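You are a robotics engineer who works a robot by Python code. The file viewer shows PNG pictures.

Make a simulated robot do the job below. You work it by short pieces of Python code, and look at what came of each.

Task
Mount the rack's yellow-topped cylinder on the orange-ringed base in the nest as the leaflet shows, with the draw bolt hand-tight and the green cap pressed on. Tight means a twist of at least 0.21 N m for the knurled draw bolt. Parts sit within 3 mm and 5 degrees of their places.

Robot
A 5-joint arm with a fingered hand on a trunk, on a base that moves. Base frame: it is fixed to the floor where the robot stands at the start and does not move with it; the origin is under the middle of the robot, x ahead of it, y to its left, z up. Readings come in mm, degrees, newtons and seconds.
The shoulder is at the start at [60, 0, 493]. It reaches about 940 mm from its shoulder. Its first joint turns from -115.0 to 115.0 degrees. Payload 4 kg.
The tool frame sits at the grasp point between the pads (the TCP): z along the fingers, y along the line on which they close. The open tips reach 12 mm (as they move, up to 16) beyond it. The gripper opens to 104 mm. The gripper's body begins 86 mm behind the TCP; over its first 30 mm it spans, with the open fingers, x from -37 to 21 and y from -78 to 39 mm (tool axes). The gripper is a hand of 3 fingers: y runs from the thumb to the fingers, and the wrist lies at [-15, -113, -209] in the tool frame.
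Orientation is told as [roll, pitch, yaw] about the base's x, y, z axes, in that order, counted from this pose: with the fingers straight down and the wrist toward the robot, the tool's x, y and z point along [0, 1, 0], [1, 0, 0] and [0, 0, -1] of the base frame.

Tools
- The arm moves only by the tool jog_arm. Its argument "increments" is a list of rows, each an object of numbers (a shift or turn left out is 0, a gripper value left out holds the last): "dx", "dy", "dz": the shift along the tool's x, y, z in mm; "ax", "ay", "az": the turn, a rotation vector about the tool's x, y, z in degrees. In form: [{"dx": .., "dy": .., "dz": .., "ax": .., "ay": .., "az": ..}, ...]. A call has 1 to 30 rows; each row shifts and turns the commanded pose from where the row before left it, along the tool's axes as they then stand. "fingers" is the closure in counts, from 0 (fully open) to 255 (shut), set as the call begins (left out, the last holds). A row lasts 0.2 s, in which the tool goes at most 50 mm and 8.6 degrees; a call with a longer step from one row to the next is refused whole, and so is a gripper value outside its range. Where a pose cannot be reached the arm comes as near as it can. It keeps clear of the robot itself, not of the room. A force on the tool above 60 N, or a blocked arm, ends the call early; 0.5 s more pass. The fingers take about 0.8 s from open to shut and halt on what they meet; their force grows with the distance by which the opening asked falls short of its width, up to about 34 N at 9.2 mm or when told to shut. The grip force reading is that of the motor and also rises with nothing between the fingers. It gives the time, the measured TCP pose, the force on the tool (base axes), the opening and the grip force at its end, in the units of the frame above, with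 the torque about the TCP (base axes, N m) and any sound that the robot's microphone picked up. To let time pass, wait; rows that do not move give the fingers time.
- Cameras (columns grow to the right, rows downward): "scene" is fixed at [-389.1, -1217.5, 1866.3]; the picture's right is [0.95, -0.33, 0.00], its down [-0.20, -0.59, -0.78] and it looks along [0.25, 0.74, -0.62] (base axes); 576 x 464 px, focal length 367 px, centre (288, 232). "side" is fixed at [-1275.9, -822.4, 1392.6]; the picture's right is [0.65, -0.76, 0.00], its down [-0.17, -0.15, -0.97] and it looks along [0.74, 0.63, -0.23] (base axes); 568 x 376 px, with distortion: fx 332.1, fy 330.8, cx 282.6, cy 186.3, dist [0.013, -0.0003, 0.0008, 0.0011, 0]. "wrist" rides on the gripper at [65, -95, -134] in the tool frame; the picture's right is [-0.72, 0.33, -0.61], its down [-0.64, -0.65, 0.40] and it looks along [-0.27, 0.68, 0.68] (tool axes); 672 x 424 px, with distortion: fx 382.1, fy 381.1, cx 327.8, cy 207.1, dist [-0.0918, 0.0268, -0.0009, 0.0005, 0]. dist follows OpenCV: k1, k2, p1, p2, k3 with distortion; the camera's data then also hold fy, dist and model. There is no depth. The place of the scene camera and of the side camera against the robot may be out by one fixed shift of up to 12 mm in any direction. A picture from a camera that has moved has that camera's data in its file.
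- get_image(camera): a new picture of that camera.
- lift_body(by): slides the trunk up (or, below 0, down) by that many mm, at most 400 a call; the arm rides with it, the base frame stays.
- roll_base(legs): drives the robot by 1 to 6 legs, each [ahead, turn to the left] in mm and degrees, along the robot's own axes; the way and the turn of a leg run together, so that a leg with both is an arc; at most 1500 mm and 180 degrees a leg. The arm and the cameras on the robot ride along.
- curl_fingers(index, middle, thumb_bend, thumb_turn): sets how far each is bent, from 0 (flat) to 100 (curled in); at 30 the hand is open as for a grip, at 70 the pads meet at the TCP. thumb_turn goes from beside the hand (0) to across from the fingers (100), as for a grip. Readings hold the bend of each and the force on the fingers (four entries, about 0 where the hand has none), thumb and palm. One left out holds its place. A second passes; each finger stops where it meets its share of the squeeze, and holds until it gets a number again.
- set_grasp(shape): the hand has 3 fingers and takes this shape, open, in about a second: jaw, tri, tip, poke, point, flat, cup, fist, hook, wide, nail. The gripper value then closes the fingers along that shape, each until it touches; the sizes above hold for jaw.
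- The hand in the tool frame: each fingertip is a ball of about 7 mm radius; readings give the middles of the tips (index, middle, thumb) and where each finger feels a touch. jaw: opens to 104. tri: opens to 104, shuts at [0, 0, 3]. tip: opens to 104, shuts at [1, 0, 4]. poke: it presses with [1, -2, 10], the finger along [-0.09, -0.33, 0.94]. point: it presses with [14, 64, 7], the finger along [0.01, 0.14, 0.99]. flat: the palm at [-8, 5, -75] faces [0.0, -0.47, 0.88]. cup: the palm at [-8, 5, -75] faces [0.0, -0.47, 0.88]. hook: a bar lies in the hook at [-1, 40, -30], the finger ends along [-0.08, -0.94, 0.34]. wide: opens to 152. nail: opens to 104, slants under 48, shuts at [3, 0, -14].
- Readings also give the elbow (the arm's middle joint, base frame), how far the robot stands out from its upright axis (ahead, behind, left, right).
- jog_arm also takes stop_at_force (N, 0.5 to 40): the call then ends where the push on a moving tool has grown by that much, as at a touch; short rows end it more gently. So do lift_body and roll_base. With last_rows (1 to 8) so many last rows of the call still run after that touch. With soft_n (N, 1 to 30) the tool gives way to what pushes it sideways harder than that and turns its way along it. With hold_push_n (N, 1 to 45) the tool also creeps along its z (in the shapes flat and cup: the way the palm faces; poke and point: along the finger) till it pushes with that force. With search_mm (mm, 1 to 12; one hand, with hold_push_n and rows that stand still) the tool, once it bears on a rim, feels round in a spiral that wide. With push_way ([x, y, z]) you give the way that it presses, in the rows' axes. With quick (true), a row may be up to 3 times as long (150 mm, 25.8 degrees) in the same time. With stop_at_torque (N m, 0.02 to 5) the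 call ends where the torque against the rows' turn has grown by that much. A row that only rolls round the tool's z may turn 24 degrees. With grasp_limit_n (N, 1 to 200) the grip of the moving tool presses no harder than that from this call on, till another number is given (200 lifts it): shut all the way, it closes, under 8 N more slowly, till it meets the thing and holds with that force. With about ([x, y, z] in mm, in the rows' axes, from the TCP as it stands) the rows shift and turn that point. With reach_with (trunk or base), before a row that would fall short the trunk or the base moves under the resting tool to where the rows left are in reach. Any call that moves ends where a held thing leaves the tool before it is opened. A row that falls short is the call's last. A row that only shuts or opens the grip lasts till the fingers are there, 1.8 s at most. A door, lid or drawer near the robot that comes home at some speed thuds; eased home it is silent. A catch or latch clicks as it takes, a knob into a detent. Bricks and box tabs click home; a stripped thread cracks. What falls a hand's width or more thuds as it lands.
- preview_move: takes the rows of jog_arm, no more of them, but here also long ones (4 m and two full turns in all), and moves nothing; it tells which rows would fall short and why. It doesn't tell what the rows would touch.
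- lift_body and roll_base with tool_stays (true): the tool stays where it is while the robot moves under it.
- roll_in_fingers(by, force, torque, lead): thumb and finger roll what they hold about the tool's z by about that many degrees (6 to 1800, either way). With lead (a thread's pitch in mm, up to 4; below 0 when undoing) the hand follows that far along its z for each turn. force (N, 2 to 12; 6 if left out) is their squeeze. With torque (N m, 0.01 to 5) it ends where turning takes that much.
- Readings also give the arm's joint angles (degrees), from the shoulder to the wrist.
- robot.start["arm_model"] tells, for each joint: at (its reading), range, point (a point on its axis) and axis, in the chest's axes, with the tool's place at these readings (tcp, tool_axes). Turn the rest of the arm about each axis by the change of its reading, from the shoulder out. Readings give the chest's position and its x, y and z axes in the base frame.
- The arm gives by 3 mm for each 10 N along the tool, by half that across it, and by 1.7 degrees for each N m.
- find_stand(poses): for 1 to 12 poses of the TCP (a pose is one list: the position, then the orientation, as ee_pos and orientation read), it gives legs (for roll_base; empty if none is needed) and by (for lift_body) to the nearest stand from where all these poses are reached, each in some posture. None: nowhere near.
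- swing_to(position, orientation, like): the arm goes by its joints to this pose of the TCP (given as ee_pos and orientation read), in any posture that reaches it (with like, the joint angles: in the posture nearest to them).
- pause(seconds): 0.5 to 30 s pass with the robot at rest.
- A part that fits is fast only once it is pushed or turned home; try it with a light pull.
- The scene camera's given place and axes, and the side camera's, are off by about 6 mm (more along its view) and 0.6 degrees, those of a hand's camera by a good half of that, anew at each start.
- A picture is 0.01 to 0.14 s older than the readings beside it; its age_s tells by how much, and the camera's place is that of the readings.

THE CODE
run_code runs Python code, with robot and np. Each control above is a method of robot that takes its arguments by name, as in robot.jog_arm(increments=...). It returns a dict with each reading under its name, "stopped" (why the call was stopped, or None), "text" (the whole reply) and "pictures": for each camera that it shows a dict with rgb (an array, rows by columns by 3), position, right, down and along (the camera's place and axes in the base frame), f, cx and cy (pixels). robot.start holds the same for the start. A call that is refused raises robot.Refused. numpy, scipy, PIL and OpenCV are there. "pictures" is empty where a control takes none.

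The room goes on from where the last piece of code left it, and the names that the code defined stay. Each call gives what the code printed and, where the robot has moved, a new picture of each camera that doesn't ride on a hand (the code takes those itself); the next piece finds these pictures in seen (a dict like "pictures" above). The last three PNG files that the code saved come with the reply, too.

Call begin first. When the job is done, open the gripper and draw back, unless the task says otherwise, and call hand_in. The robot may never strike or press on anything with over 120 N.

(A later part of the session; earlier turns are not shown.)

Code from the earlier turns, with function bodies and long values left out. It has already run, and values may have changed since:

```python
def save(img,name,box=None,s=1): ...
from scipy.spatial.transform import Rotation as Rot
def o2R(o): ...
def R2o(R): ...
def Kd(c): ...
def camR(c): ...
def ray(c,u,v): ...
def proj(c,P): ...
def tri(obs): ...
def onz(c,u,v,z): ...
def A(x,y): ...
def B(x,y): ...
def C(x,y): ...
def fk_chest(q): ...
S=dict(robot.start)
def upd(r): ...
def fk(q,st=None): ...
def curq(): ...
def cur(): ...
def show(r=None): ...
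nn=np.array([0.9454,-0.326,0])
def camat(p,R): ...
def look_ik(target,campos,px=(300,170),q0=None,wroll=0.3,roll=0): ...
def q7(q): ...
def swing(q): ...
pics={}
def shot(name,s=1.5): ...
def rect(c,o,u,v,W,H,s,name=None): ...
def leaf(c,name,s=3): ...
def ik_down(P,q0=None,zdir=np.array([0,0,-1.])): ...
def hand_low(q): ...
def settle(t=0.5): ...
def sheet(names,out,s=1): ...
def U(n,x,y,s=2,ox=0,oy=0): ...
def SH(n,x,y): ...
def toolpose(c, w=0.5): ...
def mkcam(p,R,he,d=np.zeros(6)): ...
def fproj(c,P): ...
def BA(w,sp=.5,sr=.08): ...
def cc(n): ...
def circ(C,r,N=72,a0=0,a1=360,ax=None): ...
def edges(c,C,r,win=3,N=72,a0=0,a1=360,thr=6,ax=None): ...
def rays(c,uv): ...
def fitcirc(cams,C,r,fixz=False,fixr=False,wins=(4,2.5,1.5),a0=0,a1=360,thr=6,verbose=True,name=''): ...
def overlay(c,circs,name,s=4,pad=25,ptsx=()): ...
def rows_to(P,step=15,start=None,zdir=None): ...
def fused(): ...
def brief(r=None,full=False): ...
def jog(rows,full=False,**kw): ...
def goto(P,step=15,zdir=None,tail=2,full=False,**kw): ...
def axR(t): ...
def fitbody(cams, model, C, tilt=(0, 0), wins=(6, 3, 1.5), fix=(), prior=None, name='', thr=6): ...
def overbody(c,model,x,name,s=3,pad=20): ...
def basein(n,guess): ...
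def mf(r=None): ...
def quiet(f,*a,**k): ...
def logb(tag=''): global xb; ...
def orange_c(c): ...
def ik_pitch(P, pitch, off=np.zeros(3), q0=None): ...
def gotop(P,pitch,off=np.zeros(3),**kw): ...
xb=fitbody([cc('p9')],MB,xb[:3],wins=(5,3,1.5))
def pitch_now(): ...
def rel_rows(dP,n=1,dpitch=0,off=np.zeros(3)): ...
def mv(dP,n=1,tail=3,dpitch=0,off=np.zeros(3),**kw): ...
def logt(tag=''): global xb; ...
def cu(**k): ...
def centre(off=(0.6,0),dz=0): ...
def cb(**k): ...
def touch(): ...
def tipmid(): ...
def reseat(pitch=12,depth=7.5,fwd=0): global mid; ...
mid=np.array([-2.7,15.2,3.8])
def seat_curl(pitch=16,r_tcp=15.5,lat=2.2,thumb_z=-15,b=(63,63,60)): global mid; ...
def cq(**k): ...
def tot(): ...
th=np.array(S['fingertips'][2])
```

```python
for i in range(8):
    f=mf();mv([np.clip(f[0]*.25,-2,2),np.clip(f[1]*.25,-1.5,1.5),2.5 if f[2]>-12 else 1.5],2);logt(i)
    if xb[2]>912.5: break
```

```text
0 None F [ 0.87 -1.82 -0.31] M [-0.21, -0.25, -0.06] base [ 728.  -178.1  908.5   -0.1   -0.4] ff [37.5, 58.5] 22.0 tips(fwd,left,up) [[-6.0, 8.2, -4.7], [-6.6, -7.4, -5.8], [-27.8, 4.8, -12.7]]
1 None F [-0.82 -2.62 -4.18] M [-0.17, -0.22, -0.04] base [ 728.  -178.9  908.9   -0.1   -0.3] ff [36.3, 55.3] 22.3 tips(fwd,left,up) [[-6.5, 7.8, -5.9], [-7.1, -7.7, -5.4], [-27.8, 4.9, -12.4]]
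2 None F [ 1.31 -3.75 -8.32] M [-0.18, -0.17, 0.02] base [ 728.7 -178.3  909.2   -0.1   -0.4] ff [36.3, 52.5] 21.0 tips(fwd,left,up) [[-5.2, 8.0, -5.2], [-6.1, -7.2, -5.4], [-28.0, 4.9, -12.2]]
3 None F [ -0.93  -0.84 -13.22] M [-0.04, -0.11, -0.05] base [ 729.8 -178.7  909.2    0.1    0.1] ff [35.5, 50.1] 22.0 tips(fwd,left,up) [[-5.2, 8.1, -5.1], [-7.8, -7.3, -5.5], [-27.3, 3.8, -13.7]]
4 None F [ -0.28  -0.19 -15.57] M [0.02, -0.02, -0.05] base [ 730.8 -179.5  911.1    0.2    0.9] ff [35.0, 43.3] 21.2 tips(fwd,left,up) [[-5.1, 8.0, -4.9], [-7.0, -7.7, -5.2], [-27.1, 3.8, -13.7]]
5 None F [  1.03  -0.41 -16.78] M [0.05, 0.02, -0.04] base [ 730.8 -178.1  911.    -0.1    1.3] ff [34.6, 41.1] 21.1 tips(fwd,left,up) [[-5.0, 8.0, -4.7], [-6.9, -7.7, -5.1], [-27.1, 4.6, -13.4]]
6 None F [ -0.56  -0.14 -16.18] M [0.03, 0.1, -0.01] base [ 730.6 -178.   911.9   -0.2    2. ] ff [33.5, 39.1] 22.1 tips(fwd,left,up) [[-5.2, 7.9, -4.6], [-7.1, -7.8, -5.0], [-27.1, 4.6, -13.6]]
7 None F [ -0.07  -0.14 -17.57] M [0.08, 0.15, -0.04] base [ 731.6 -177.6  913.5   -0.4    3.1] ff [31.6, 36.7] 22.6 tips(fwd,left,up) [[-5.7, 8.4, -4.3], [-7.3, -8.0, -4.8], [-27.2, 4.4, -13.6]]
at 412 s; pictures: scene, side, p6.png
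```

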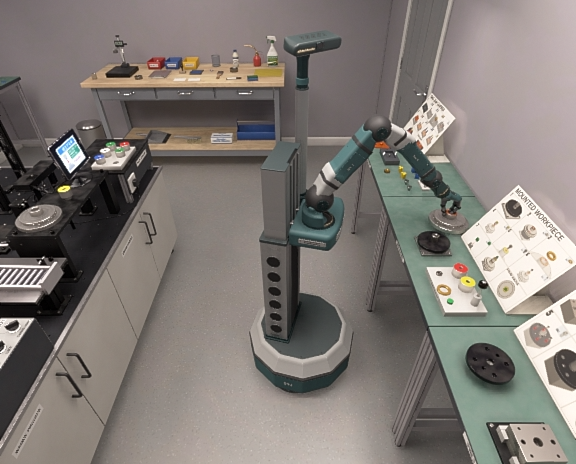

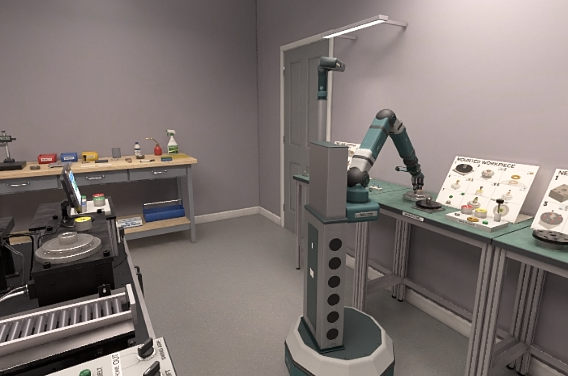

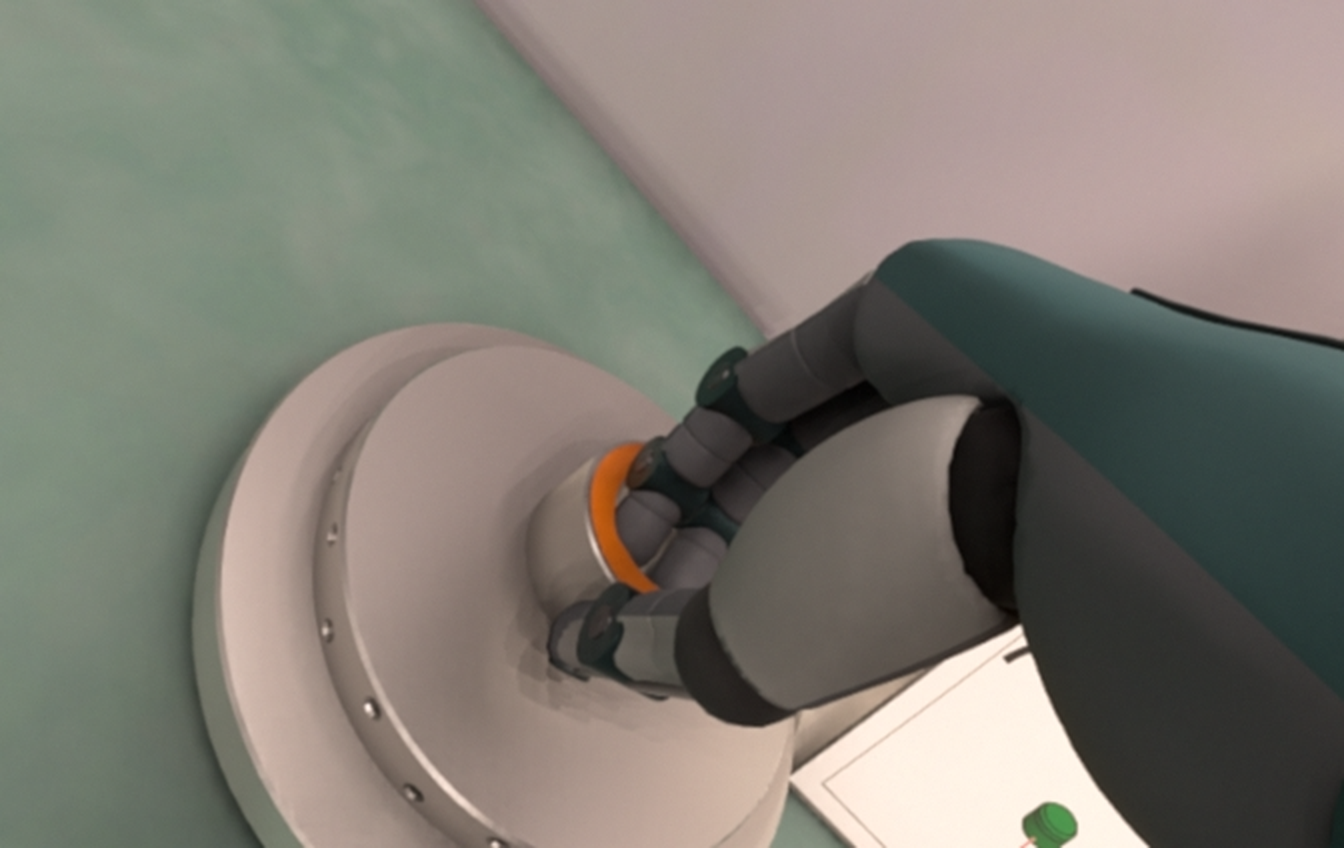

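```python
def boff():
    p,R=toolpose(pics['p6']);return R.T@(xb[:3]-p)
mv([0,0,3],4,dpitch=3.5,off=boff());logt('lift');print(boff())
settle(3);logt('3s');print(boff())
settle(5);logt('8s');print(boff())
```

```text
lift None F [ -0.18   0.22 -17.56] M [0.07, 0.13, 0.02] base [ 729.9 -176.1  914.7   -1.1    2.7] ff [24.2, 20.8] 23.7 tips(fwd,left,up) [[-6.0, 7.9, -2.4], [-6.3, -8.4, -3.6], [-25.8, 4.1, -13.2]]
[-0.871 10.372 -3.029]
3s None F [  0.12   0.1  -17.57] M [0.04, 0.12, -0.01] base [ 729.8 -176.1  914.7   -1.2    2.7] ff [24.2, 20.9] 23.7 tips(fwd,left,up) [[-5.9, 7.9, -2.5], [-6.2, -8.5, -3.7], [-25.7, 4.1, -13.3]]
[-0.852 10.278 -3.165]
8s None F [  0.02   0.04 -17.76] M [0.07, 0.15, -0.01] base [ 729.9 -176.1  914.6   -1.3    2.5] ff [24.2, 20.8] 23.7 tips(fwd,left,up) [[-6.0, 8.0, -2.4], [-6.4, -8.4, -3.7], [-25.9, 4.1, -13.1]]
[-0.889 10.41  -3.093]
at 421 s; pictures: scene, side, p6.png
```

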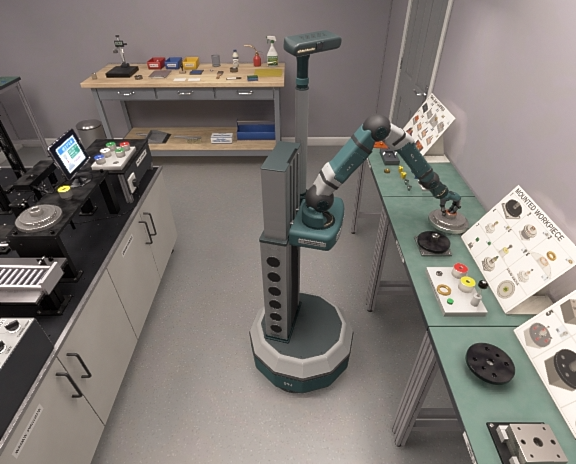

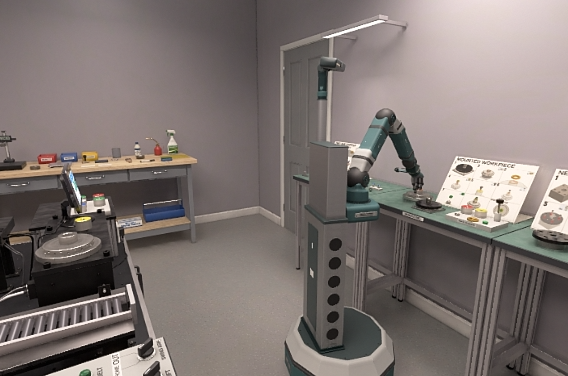

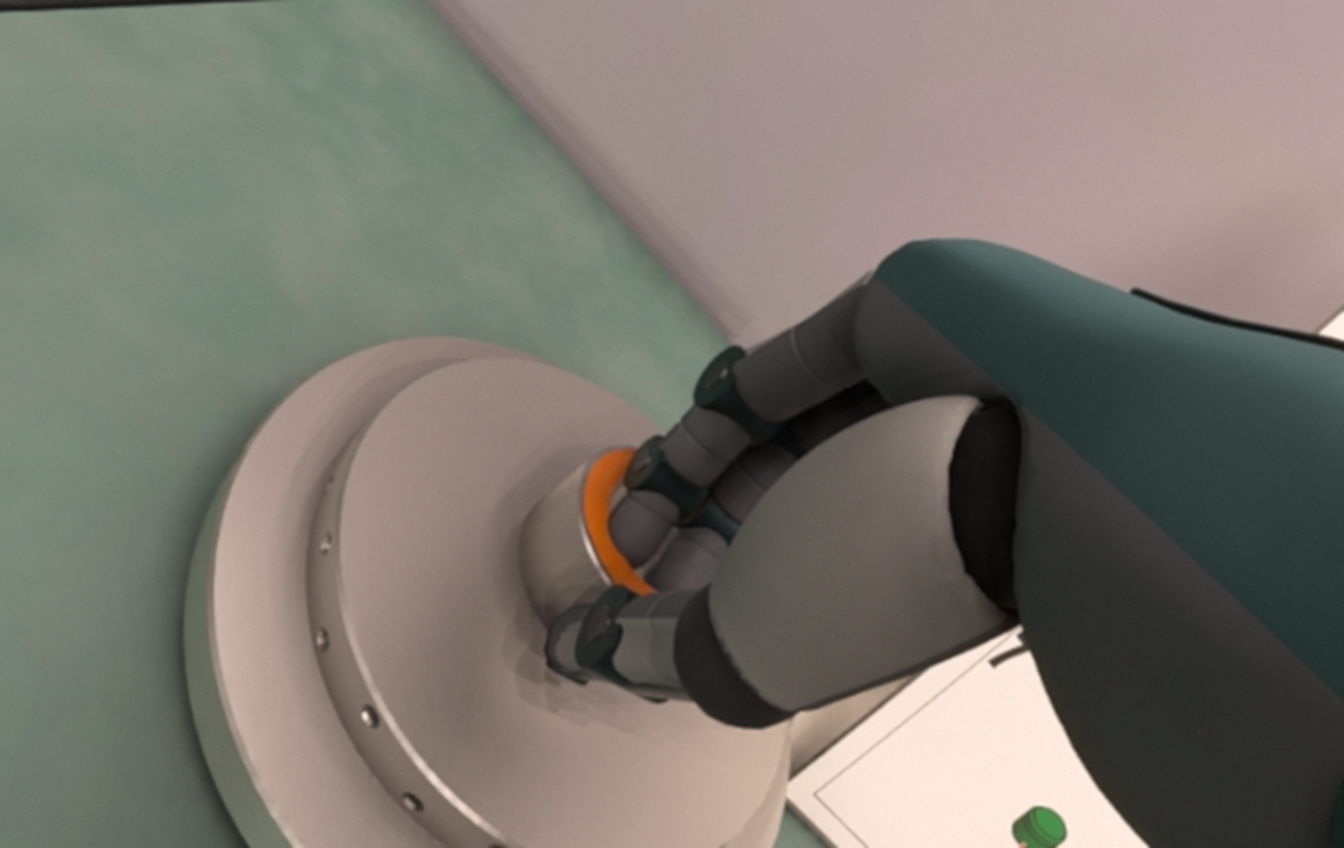

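```python
def smooth_rows(dP,n,dpitch=0,off=np.zeros(3)):
    p,R=cur();pt=pitch_now();off=np.array(off,float);P0=p+R@off
    pp,Rp=ik_pitch(P0,pt,off);rows=[]
    for i in range(1,n+1):
        s=i/n;s=s*s*(3-2*s)
        pi,Ri=ik_pitch(P0+np.array(dP,float)*s,pt+dpitch*s,off)
        d=Rp.T@(pi-pp);a=Rot.from_matrix(Rp.T@Ri).as_rotvec(degrees=True)
        rows.append(dict(zip(['dx','dy','dz','ax','ay','az'],[float(x) for x in np.r_[d,a]])));pp,Rp=pi,Ri
    return rows
def track():
    # predict the held base from the last in-tool pose, then refit
    global xb,BO,BA_
    p,R=fused();a=R@BA_
    xb=np.r_[p+R@BO,np.degrees(-np.arctan2(a[1],a[2])),np.degrees(np.arctan2(a[0],a[2]))]
def note_hold():
    global BO,BA_
    p,R=toolpose(pics['p6']);BO=R.T@(xb[:3]-p);BA_=R.T@axR(xb[3:])[:,2]
    print('      hold',BO.round(2),'ang',np.degrees(BA_[:2]).round(1),'pitch %.1f'%pitch_now())
def carry(dP,n,dpitch=0,tag='',off=None,tail=3,**kw):
    upd(robot.jog_arm(increments=smooth_rows(dP,n,dpitch,BO if off is None else off)+[{}]*tail,**kw));track();logt(tag);note_hold()
note_hold()
carry([0,0,8],10,dpitch=-3.5,tag='tilt')
carry(-nn*25,14,tag='side')
carry([0,0,10],8,tag='up')
carry([0,0,-10],8,tag='down')
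```

```text
hold [-0.89 10.41 -3.09] ang [ 1.4 10.9] pitch 8.6
tilt None F [ -0.07  -0.05 -17.73] M [0.07, 0.11, 0.03] base [ 730.8 -177.3  929.7   -0.7    5.1] ff [23.0, 19.7] 23.4 tips(fwd,left,up) [[-6.9, 8.0, -1.3], [-7.2, -8.3, -2.6], [-28.5, 4.4, -12.7]]
      hold [-1.01 11.06 -1.92] ang [ 1.6 10.7] pitch 5.8
side None F [ -0.11  -0.18 -17.73] M [0.04, 0.13, 0.01] base [ 706.  -168.7  929.5   -0.7    5.7] ff [22.9, 19.5] 23.4 tips(fwd,left,up) [[-6.4, 8.0, -1.8], [-6.7, -8.4, -3.1], [-27.9, 4.4, -13.3]]
      hold [-0.96 10.65 -2.4 ] ang [ 1.4 11. ] pitch 5.5
up None F [  0.26   0.31 -17.64] M [0.04, 0.14, -0.02] base [ 705.6 -167.4  939.7   -0.6    5.9] ff [22.8, 19.4] 23.2 tips(fwd,left,up) [[-6.3, 8.0, -1.9], [-6.6, -8.4, -3.2], [-27.8, 4.3, -13.5]]
      hold [-0.92 10.6  -2.51] ang [ 1.4 11.1] pitch 5.5
down None F [ -0.15   0.08 -17.64] M [0.07, 0.17, -0.01] base [ 704.5 -168.5  929.1   -1.     5.5] ff [22.6, 19.0] 23.3 tips(fwd,left,up) [[-6.1, 8.0, -1.5], [-6.5, -8.4, -2.9], [-27.7, 4.4, -13.0]]
      hold [-0.92 10.35 -2.29] ang [ 1.6 10.8] pitch 5.5
at 433 s; pictures: scene, side, p6.png
```

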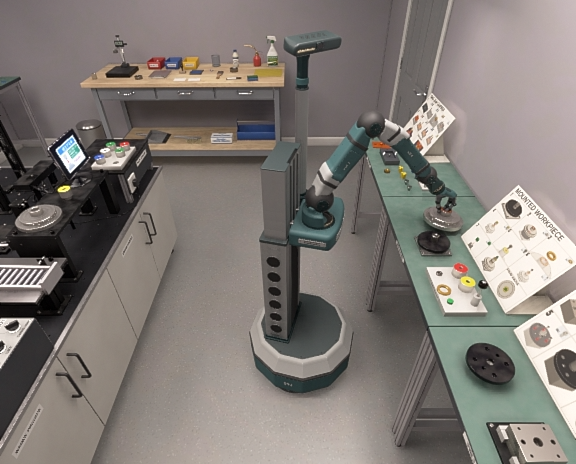

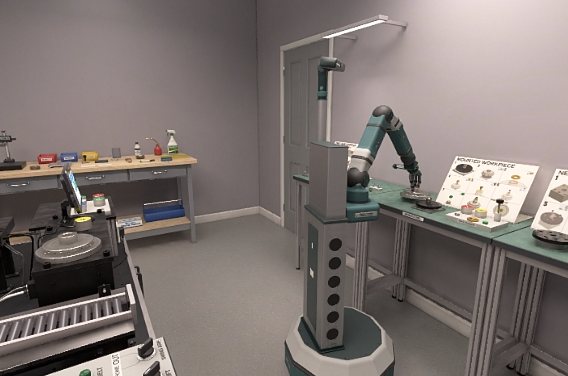

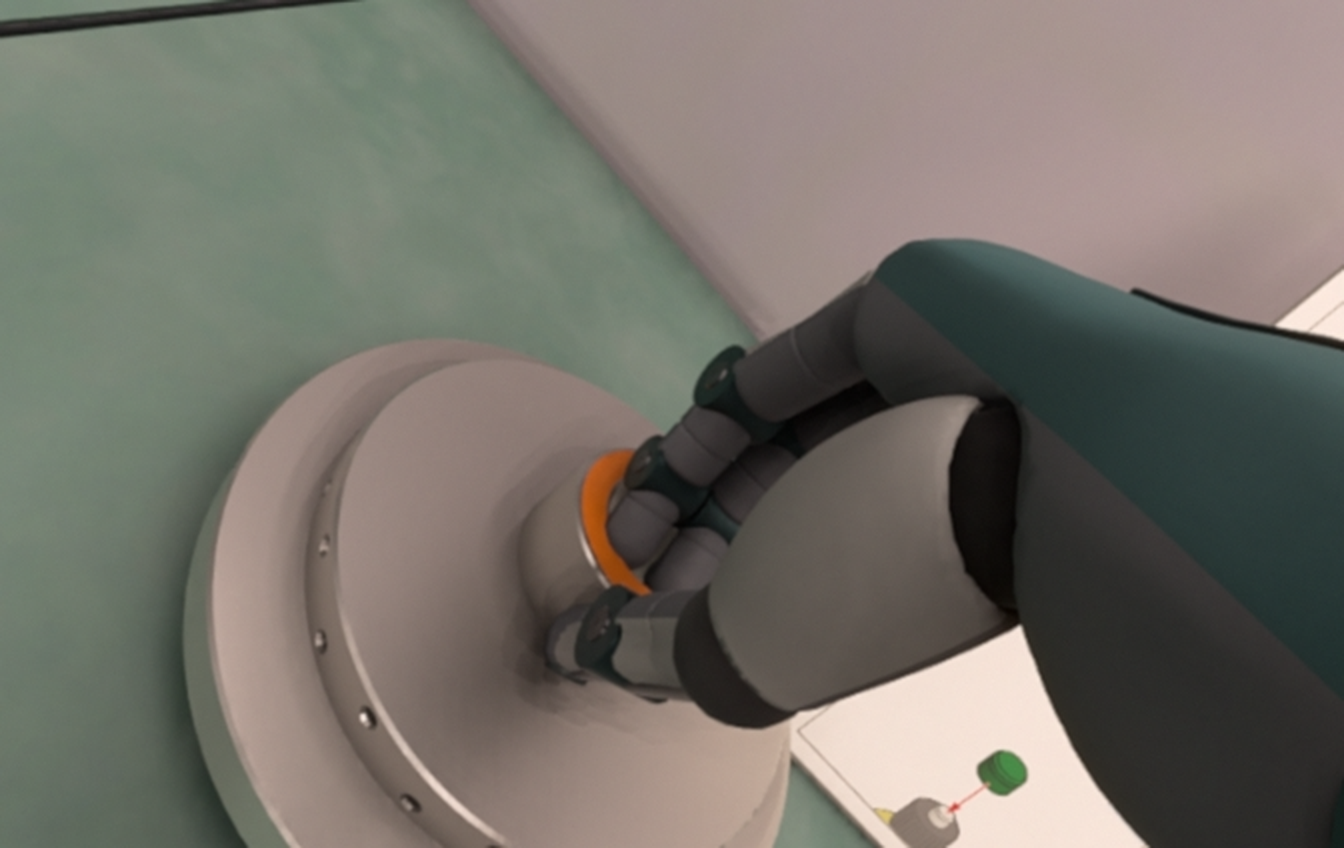

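```python
carry([0,0,-10],10,tag='lower')
for i in range(10):
    f=mf();g=xb[4]
    carry([np.clip(f[0]*.2,-1,1),np.clip(f[1]*.2,-1,1),-3],3,dpitch=(2 if (g>1 and f[2]>-17.2) else 0),tag=str(i))
    if mf()[2]>-3: break
```

```text
lower None F [ -0.46  -0.01 -18.04] M [0.06, 0.14, -0.02] base [ 706.5 -168.4  919.3   -0.8    5.9] ff [22.4, 19.0] 23.2 tips(fwd,left,up) [[-6.4, 8.0, -1.6], [-6.7, -8.4, -2.9], [-27.9, 4.4, -13.2]]
      hold [-0.93 10.62 -2.18] ang [ 1.5 11.2] pitch 5.5
0 None F [ -0.68   0.02 -16.65] M [0.07, 0.06, 0.0] base [ 704.5 -168.1  915.9   -0.7    4.6] ff [22.1, 18.7] 23.1 tips(fwd,left,up) [[-5.8, 8.0, -1.5], [-6.2, -8.4, -2.7], [-27.5, 4.3, -12.6]]
      hold [-0.97 10.02 -2.29] ang [ 1.2 10. ] pitch 5.6
1 None F [ -0.87  -0.39 -16.12] M [0.09, 0.08, 0.02] base [ 704.3 -168.1  913.5   -0.9    2.2] ff [22.1, 18.3] 23.6 tips(fwd,left,up) [[-5.5, 8.0, -1.5], [-5.9, -8.3, -2.7], [-27.3, 4.3, -12.5]]
      hold [-1.01  9.73 -2.39] ang [0.9 9.6] pitch 7.6
2 None F [ -0.67  -0.37 -16.29] M [0.09, 0.11, 0.01] base [ 706.4 -168.9  910.3   -0.5    0.6] ff [22.4, 18.2] 23.9 tips(fwd,left,up) [[-6.0, 8.1, -1.3], [-6.4, -8.3, -2.3], [-27.7, 4.3, -12.5]]
      hold [-1.07 10.14 -1.96] ang [ 0.5 10.2] pitch 9.8
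3 None F [  1.85  -1.78 -12.28] M [0.1, 0.07, 0.0] base [ 705.3 -167.4  909.5   -0.    -0.2] ff [23.7, 18.4] 23.5 tips(fwd,left,up) [[-5.9, 8.1, -1.5], [-6.3, -8.3, -2.3], [-27.7, 4.2, -12.4]]
      hold [-1.15 10.09 -2.13] ang [-0.   9.7] pitch 9.9
4 None F [ 2.32  1.98 -4.61] M [0.13, 0.12, 0.0] base [ 705.3 -167.3  909.3   -0.1   -0.3] ff [23.8, 22.0] 25.2 tips(fwd,left,up) [[-6.7, 7.8, -1.7], [-6.0, -8.3, -2.5], [-27.4, 4.2, -12.6]]
      hold [-1.1   9.79 -2.41] ang [-0.1  9.6] pitch 9.9
5 None F [ 2.68 -0.55  0.98] M [0.14, 0.08, 0.0] base [ 705.5 -167.8  908.3   -0.1   -0.2] ff [26.1, 21.6] 25.6 tips(fwd,left,up) [[-6.5, 7.8, -2.1], [-5.8, -8.3, -3.0], [-27.2, 4.2, -13.0]]
      hold [-1.13  9.68 -2.86] ang [-0.   9.7] pitch 9.9
at 443 s; pictures: scene, side, p6.png
```

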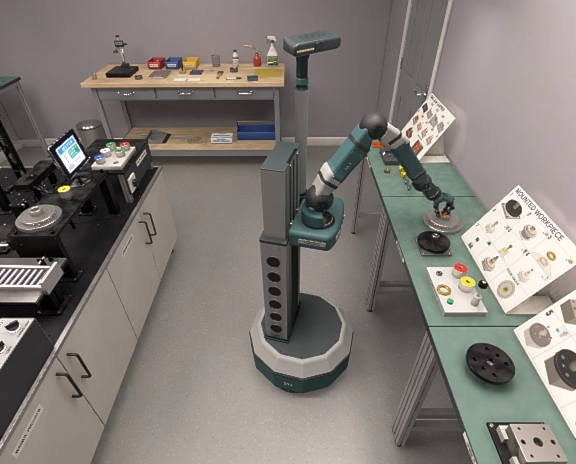

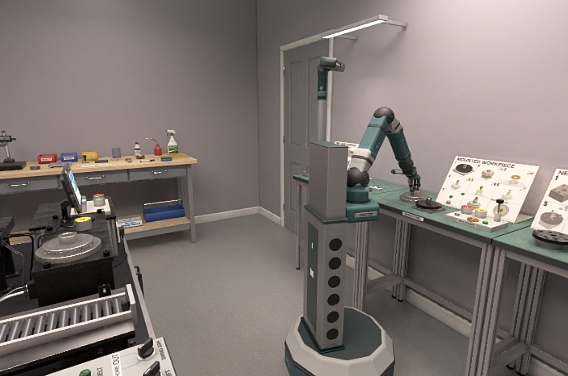

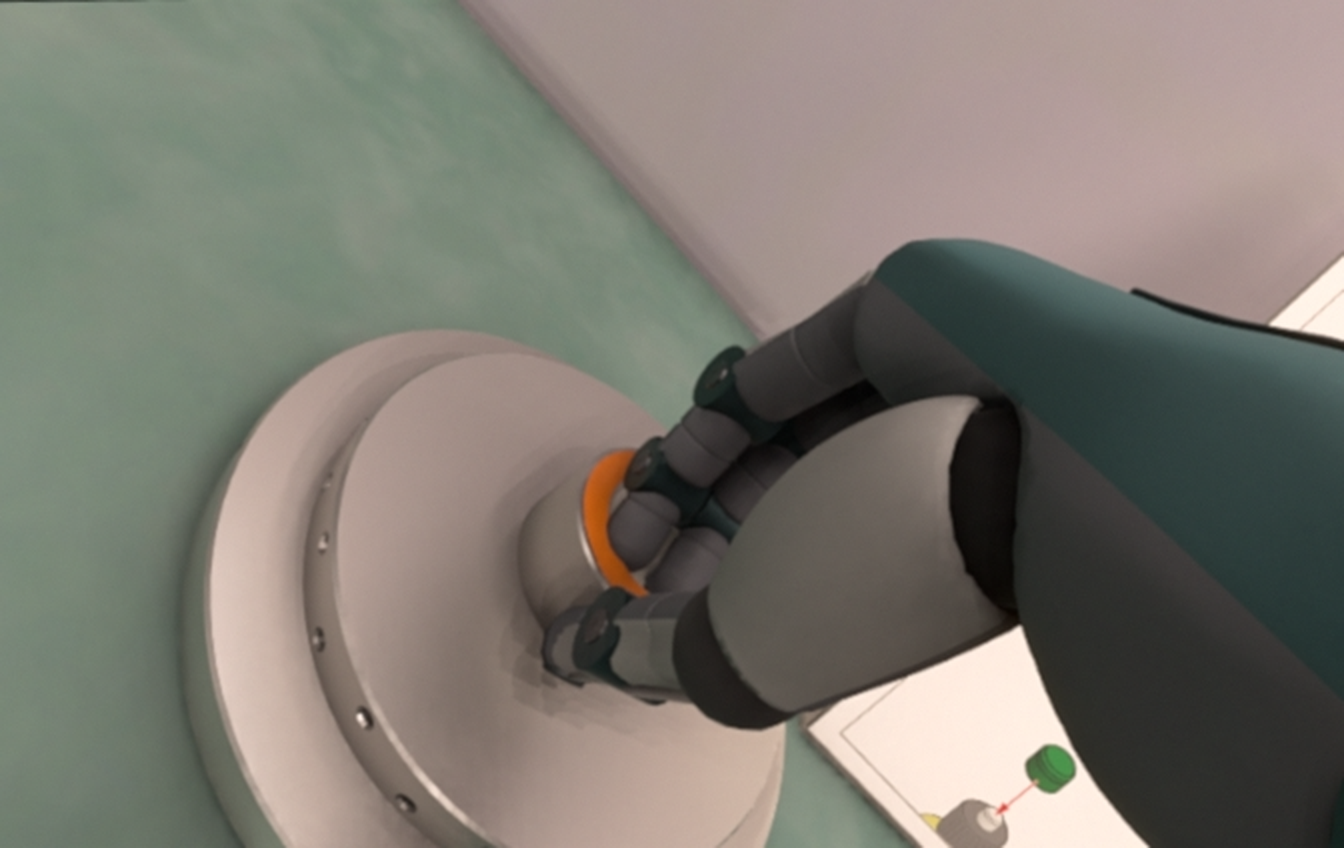

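```python
mv([-5,0.8,3],3,tail=4,fingers=205);logt('open')
mv([0,0,24],6);logt('out')
mv([0,0,0],1,tail=5,fingers=150)
seat_curl(pitch=14,r_tcp=16.5,lat=2.2,thumb_z=-13.5)
cu(index=66,middle=66,thumb_bend=65)
mv([0,0,-2.5],2);logt('down');print(touch())
```

```text
open None F [3.08 1.95 2.18] M [-0.06, -0.04, 0.02] base [ 705.7 -168.5  909.2    0.1   -0. ] ff [5.7, 10.2] 0.0 tips(fwd,left,up) [[-5.2, 8.4, -3.1], [-3.3, -7.9, -3.6], [-36.4, 3.3, -13.7]]
out None F [-0.05 -0.07  0.02] M [0.02, 0.0, -0.03] base [ 705.4 -168.5  909.2    0.1    0.1] ff [0.0, 0.0] 0.1 tips(fwd,left,up) [[3.2, 9.0, 13.1], [3.3, -8.6, 13.2], [-31.3, 0.6, 8.2]]
[63.0, 63.0, 59.0, 100.0] [[6.0, 15.7, 3.9], [-11.2, 16.7, 3.8], [0.5, -20.7, 2.6]]
stop None p [689.9, -162.6, 928.2] o [0.2, -13.9, -9.5] F [0.3, -0.3, -0.3] M [0.0, 0.01, 0.0] gap 22.7 gf 0.2
    ['mean force: [0.08, 0.07, -0.1]', "joints allow a turn about the tool's z of: [0.0, 0.0]"]
above None F [ 0.08  0.07 -0.1 ] M [0.0, 0.01, 0.0] base [ 705.4 -168.6  908.9    0.1   -0. ] ff [0.1, 0.1] 0.1 tips(fwd,left,up) [[-0.5, 8.9, 18.5], [0.5, -8.3, 18.8], [-36.1, 3.4, 11.0]]
mouth None F [ 0.32 -0.1  -0.13] M [0.02, 0.0, 0.02] base [ 705.1 -168.1  908.7   -0.1   -0.1] ff [0.0, 0.1] 0.1 tips(fwd,left,up) [[-0.4, 6.8, 5.1], [0.6, -10.4, 5.4], [-36.1, 1.3, -2.4]]
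in None F [ 0.56 -1.98  0.43] M [-0.01, 0.0, 0.0] base [ 706.  -167.9  909.1   -0.2   -0.5] ff [0.5, 0.0] 0.0 tips(fwd,left,up) [[-3.4, 6.8, -3.0], [0.2, -8.2, -0.5], [-36.5, 3.5, -8.0]]
[ 0.281 -0.893 -5.168]
seat None F [-2.61 -0.05  1.79] M [-0.11, -0.06, 0.02] base [ 705.6 -167.9  908.2    0.     0. ] ff [12.7, 12.3] 0.1 tips(fwd,left,up) [[-0.2, 9.0, -3.8], [-0.2, -8.8, -4.8], [-37.8, 0.7, -14.0]]
['touch: [[13.5, 22.6, 1.5], [-14.0, 28.2, 1.7], -]']
{'index': 66, 'middle': 66, 'thumb_bend': 65} None F [3.75 0.11 1.8 ] M [0.02, 0.0, 0.06] base [ 704.8 -168.7  908.7    0.1    0. ] ff [2.7, 4.0] 0.1 tips(fwd,left,up) [[-2.7, 8.6, -5.2], [-4.7, -9.0, -8.6], [-31.4, 1.2, -12.7]]
      [67.0, 68.0, 65.0, 100.0] 3.4
down None F [-0.06  3.06  5.69] M [-0.16, -0.05, 0.11] base [ 705.7 -168.2  909.     0.1    0. ] ff [7.1, 12.3] 3.8 tips(fwd,left,up) [[-4.2, 7.8, -7.5], [-3.5, -10.4, -5.9], [-28.5, 3.2, -10.8]]
['touch: [[9.8, 10.1, 2.6], [-17.2, 18.9, 0.8], [-1.7, -8.3, 4.5]]']
at 462 s; pictures: scene, side, p6.png
```

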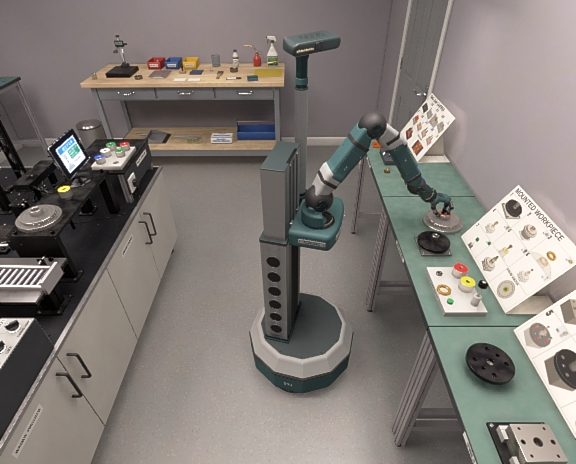

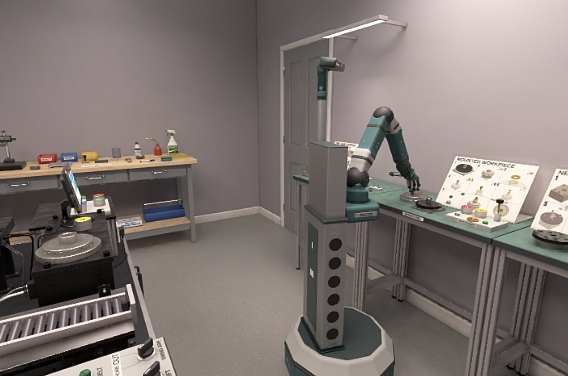

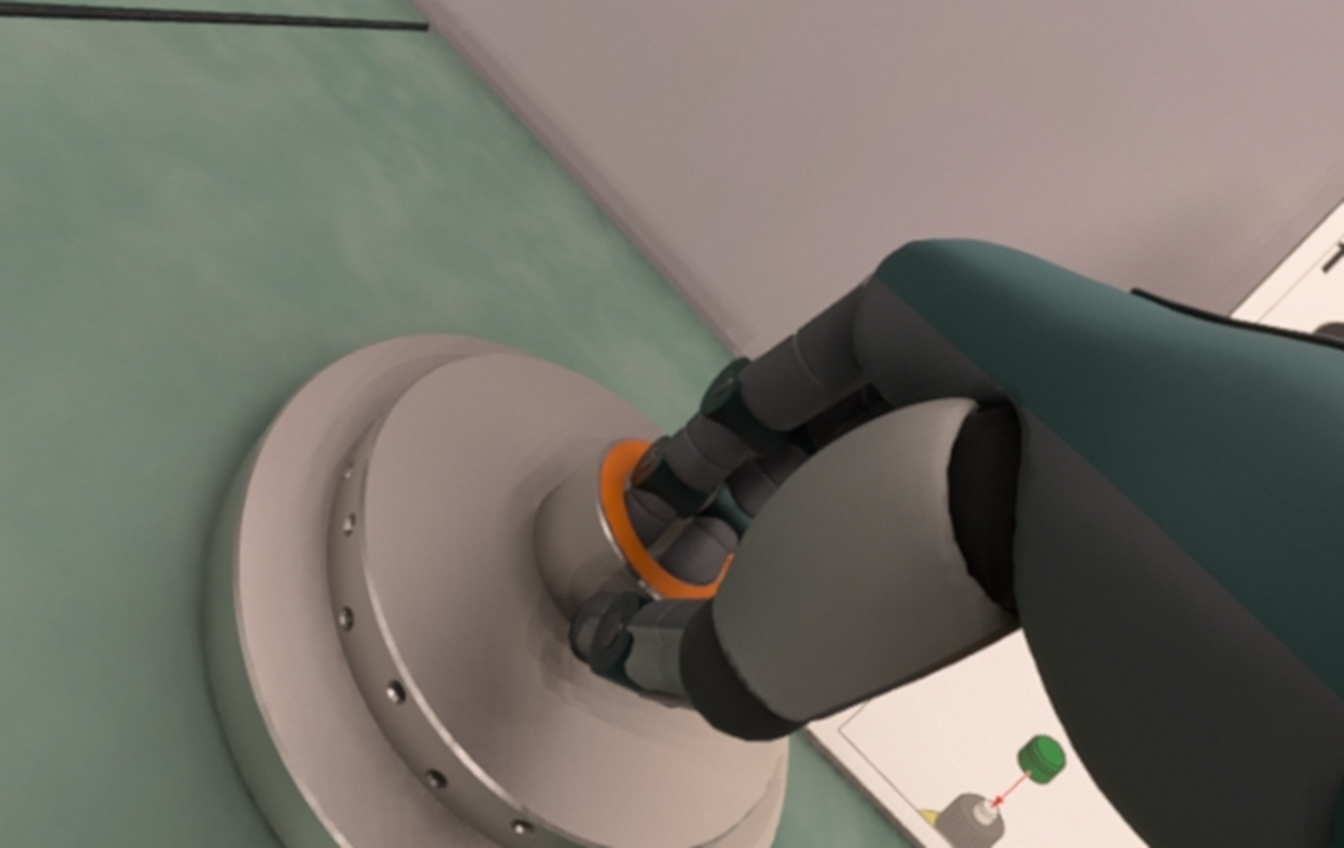

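```python
mv([-1.5,1.2,-1.5],2);logt('down');print(touch())
cq(index=100,middle=100,thumb_bend=100);logt();print(touch())
for k in ('index','middle'):
    if tot()>84: break
    cq(**{k:100});logt()
```

```text
down None F [1.44 0.82 7.26] M [-0.17, -0.1, 0.09] base [ 706.3 -168.5  908.8    0.    -0.2] ff [8.7, 11.8] 3.4 tips(fwd,left,up) [[-4.7, 8.0, -7.6], [-3.9, -10.2, -6.0], [-28.9, 3.4, -11.0]]
['touch: [[10.2, 11.5, 2.0], [-17.2, 19.7, 0.5], [-1.2, -8.1, 3.3]]']
{'index': 100, 'middle': 100, 'thumb_bend': 100} [20.4, 17.0] 17.1 -> [21.4, 17.2] 17.2 [69.0, 70.0, 68.0, 100.0] F [ 3.41 -4.28  6.45] [[6.5, 9.4, 3.1], [-10.3, 9.2, 0.7], [1.0, -13.2, 3.5]]
 None F [ 3.41 -4.28  6.45] M [0.04, 0.1, -0.08] base [ 705.1 -167.9  909.5    0.    -0.1] ff [21.4, 17.2] 17.2 tips(fwd,left,up) [[-5.7, 8.7, -7.6], [-6.4, -8.1, -5.3], [-27.5, 3.2, -13.4]]
['touch: [[10.3, 9.4, 2.0], [-13.0, 5.3, 1.5], [1.6, -10.2, 5.0]]']
{'index': 100} [19.3, 15.3] 17.8 -> [19.0, 15.1] 17.8 [69.0, 70.0, 69.0, 100.0] F [ 3.56 -3.2   5.64] [[6.5, 9.4, 3.1], [-10.3, 9.2, 0.7], [1.0, -13.2, 3.5]]
 None F [ 3.56 -3.2   5.64] M [0.05, 0.15, -0.01] base [ 705.2 -167.9  909.4   -0.    -0.1] ff [19.0, 15.1] 17.8 tips(fwd,left,up) [[-5.7, 8.9, -7.6], [-6.4, -7.9, -5.4], [-27.5, 3.4, -13.5]]
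{'middle': 100} [15.0, 14.3] 19.1 -> [15.0, 14.3] 18.9 [70.0, 71.0, 69.0, 100.0] F [ 4.6  -3.91  5.28] [[4.2, 9.0, 1.6], [-10.2, 8.2, 0.0], [1.0, -13.2, 3.5]]
 None F [ 4.6  -3.91  5.28] M [0.05, 0.16, 0.07] base [ 704.8 -167.8  908.9   -0.1   -0.4] ff [15.0, 14.3] 18.9 tips(fwd,left,up) [[-5.8, 6.7, -6.7], [-6.9, -7.7, -5.4], [-26.9, 3.5, -13.7]]
at 467 s; pictures: scene, side, p6.png
```

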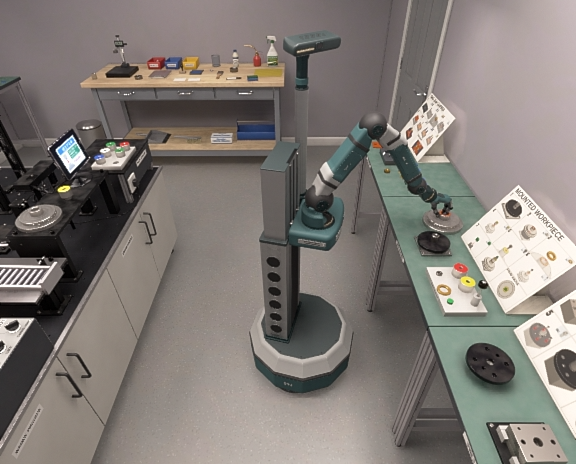

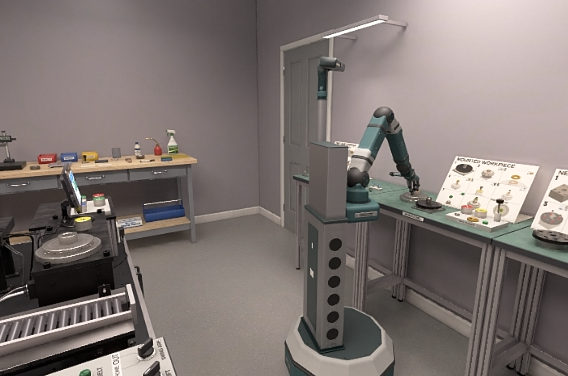

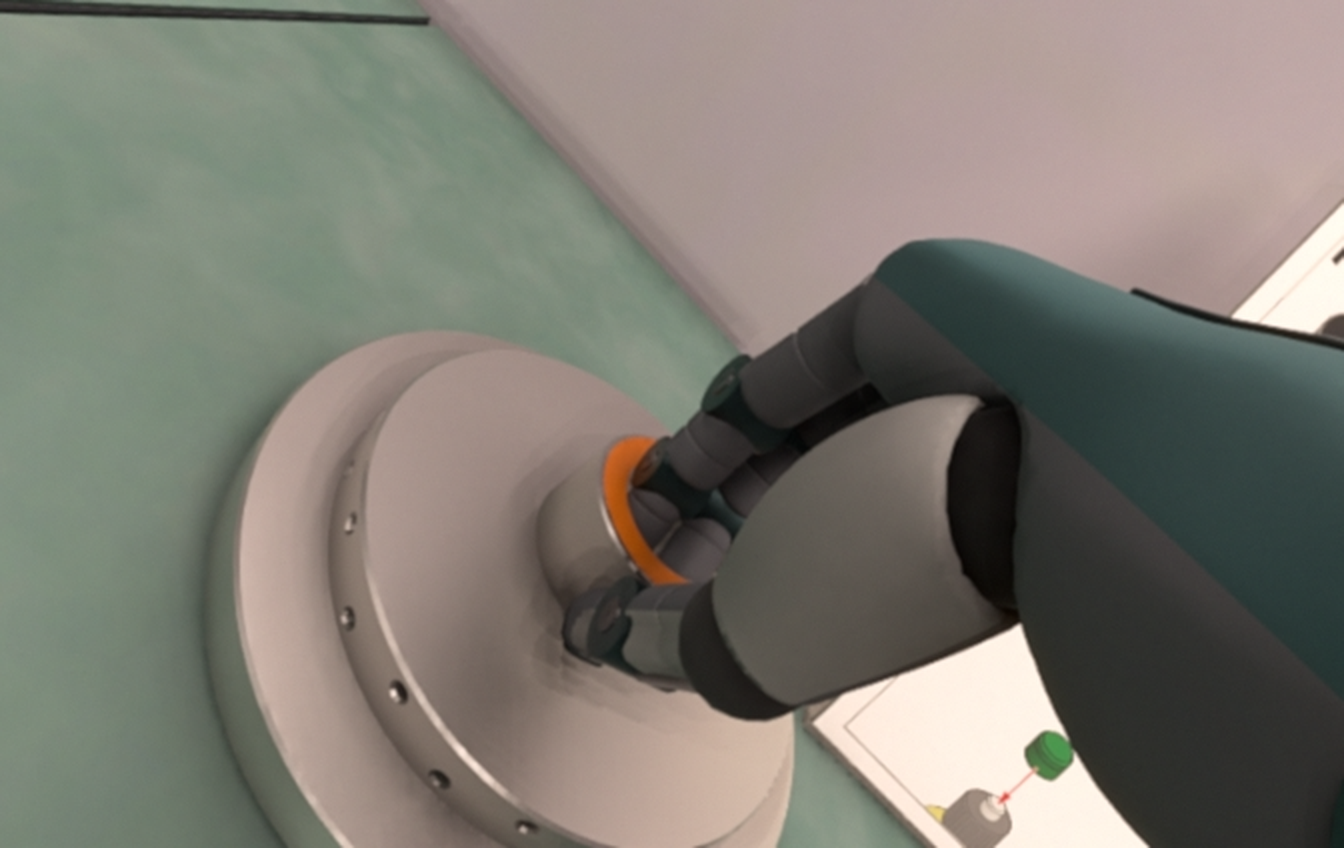

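```python
def short(tag=''):
    quiet(logt)
    p,R=toolpose(pics['p6']);T=p+np.array(S['fingertips'])@R.T;Y=Rot.from_euler('z',np.radians(S['orientation'][2])).as_matrix()
    print(tag,'F',mf().round(1),'ff',S['finger forces'][:2],S['finger forces'][4],'gf',S['grasp_force'],'tips',((T-xb[:3])@axR(xb[3:])@Y).round(1).tolist(),'xy',xb[:2].round(1))
def fresh(pitch=12,depth=7.5,fwd=0,lat=0,f0=198):
    global mid
    mv([0,0,0],1,tail=4,fingers=200)
    mv([0,0,20],5)
    mv([0,0,0],1,tail=3,fingers=150)
    mv([0,0,0],1,tail=7,fingers=f0)
    mid=np.array([-lat,18.8-(f0-198)*.21-fwd,4.2])
    if abs(pitch-pitch_now())>1: quiet(gotop,[xb[0],xb[1],922],pitch,mid,step=8,tail=3)
    quiet(logt)
    d=xb[:3]-tipmid();d[2]+=5;mv(d,4);quiet(logt)
    d=xb[:3]-tipmid();d[2]-=depth;mv(d,5);short('in')
mv([-3,0,2],2,tail=4,fingers=205)
fresh();print(touch())
mv([0,0,-2],1,tail=6,fingers=255);short('255');print(touch())
```

```text
in F [-0.9 -0.7  4.2] ff [4.7, 4.7] 0.0 gf 0.0 tips [[-1.6, 9.0, -5.8], [-1.0, -8.2, -5.6], [-38.7, -0.4, -12.2]] xy [ 705.9 -168.5]
['touch: [[15.6, 21.5, 0.2], [-13.1, 29.1, 2.2], -]']
255 F [-0.2  1.1  4.4] ff [22.3, 32.1] 29.4 gf 34.0 tips [[-7.0, 8.2, -8.8], [-6.1, -7.6, -7.9], [-27.8, 2.2, -11.9]] xy [ 705.  -168.7]
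['touch: [[7.9, 11.5, 2.5], [-13.5, 9.3, 2.0], [-1.2, -4.3, 2.5]]']
at 481 s; pictures: scene, side, p6.png
```

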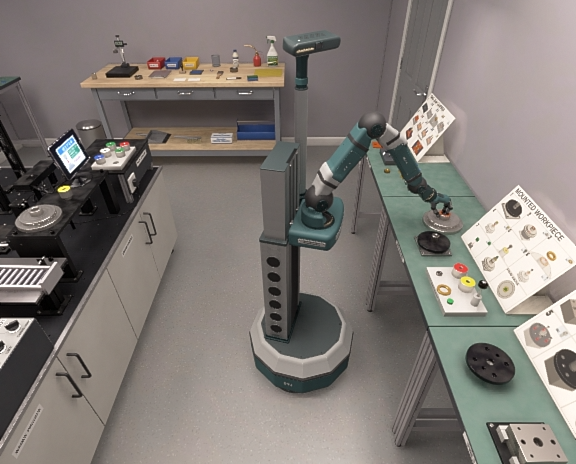

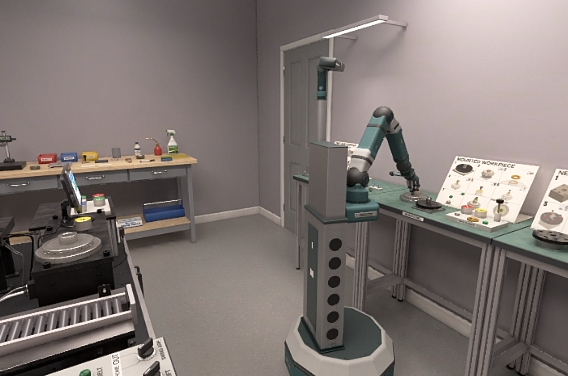

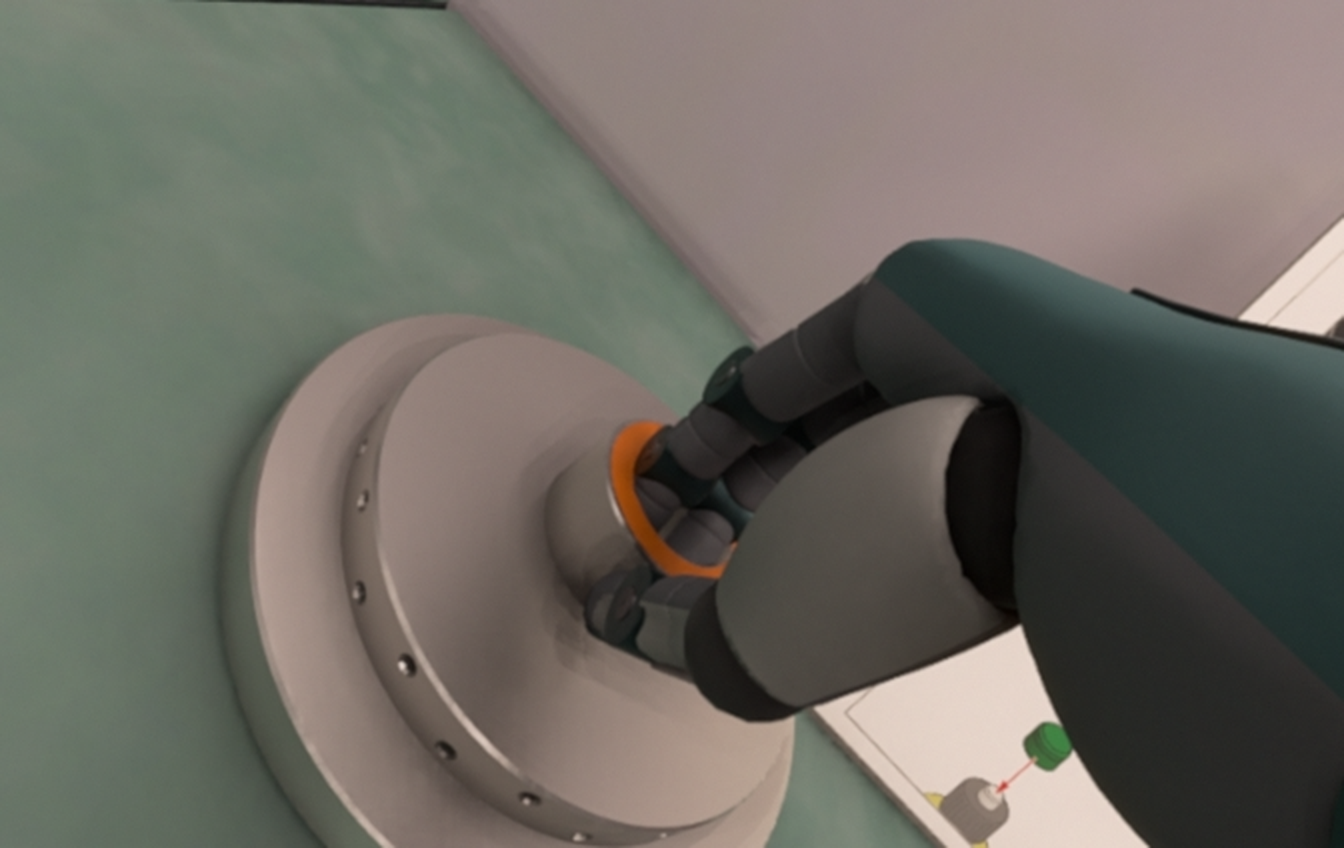

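```python
settle(2);short('wait')
for i in range(8):
    f=mf();mv([np.clip(f[0]*.25,-2,2),np.clip(f[1]*.25,-1.5,1.5),2.5 if f[2]>-8 else 1.5],2);logt(i)
    if mf()[2]<-13.5: break
```

```text
wait F [-1.3  4.2  3.2] ff [19.0, 28.4] 29.2 gf 33.8 tips [[-6.9, 7.8, -9.1], [-6.1, -7.7, -8.2], [-27.9, 2.8, -11.9]] xy [ 705.6 -169.3]
0 None F [-1.93  3.07 -1.12] M [-0.18, -0.07, 0.21] base [ 705.4 -169.2  908.3    0.    -0.1] ff [20.4, 26.9] 29.3 tips(fwd,left,up) [[-6.9, 8.1, -8.9], [-6.1, -7.4, -8.0], [-27.2, 1.2, -11.7]]
1 None F [ 0.1   1.68 -5.99] M [-0.05, -0.01, 0.1] base [ 705.3 -167.8  909.5   -0.    -0. ] ff [25.8, 29.7] 29.4 tips(fwd,left,up) [[-6.7, 8.2, -8.3], [-5.8, -7.2, -7.5], [-27.0, 1.3, -11.1]]
2 None F [  1.69   2.42 -11.57] M [0.02, -0.01, 0.1] base [ 705.2 -168.8  908.4   -0.    -0.2] ff [23.9, 28.0] 28.8 tips(fwd,left,up) [[-6.7, 8.3, -7.6], [-6.3, -8.8, -7.9], [-27.0, 1.4, -10.3]]
3 None F [ -0.86   0.94 -14.31] M [0.13, 0.0, 0.08] base [ 705.4 -168.8  910.1    0.     0.5] ff [33.9, 37.8] 31.3 tips(fwd,left,up) [[-5.7, 8.9, -7.0], [-5.8, -7.7, -7.9], [-26.8, 2.0, -10.3]]
at 488 s; pictures: scene, side, p6.png
```

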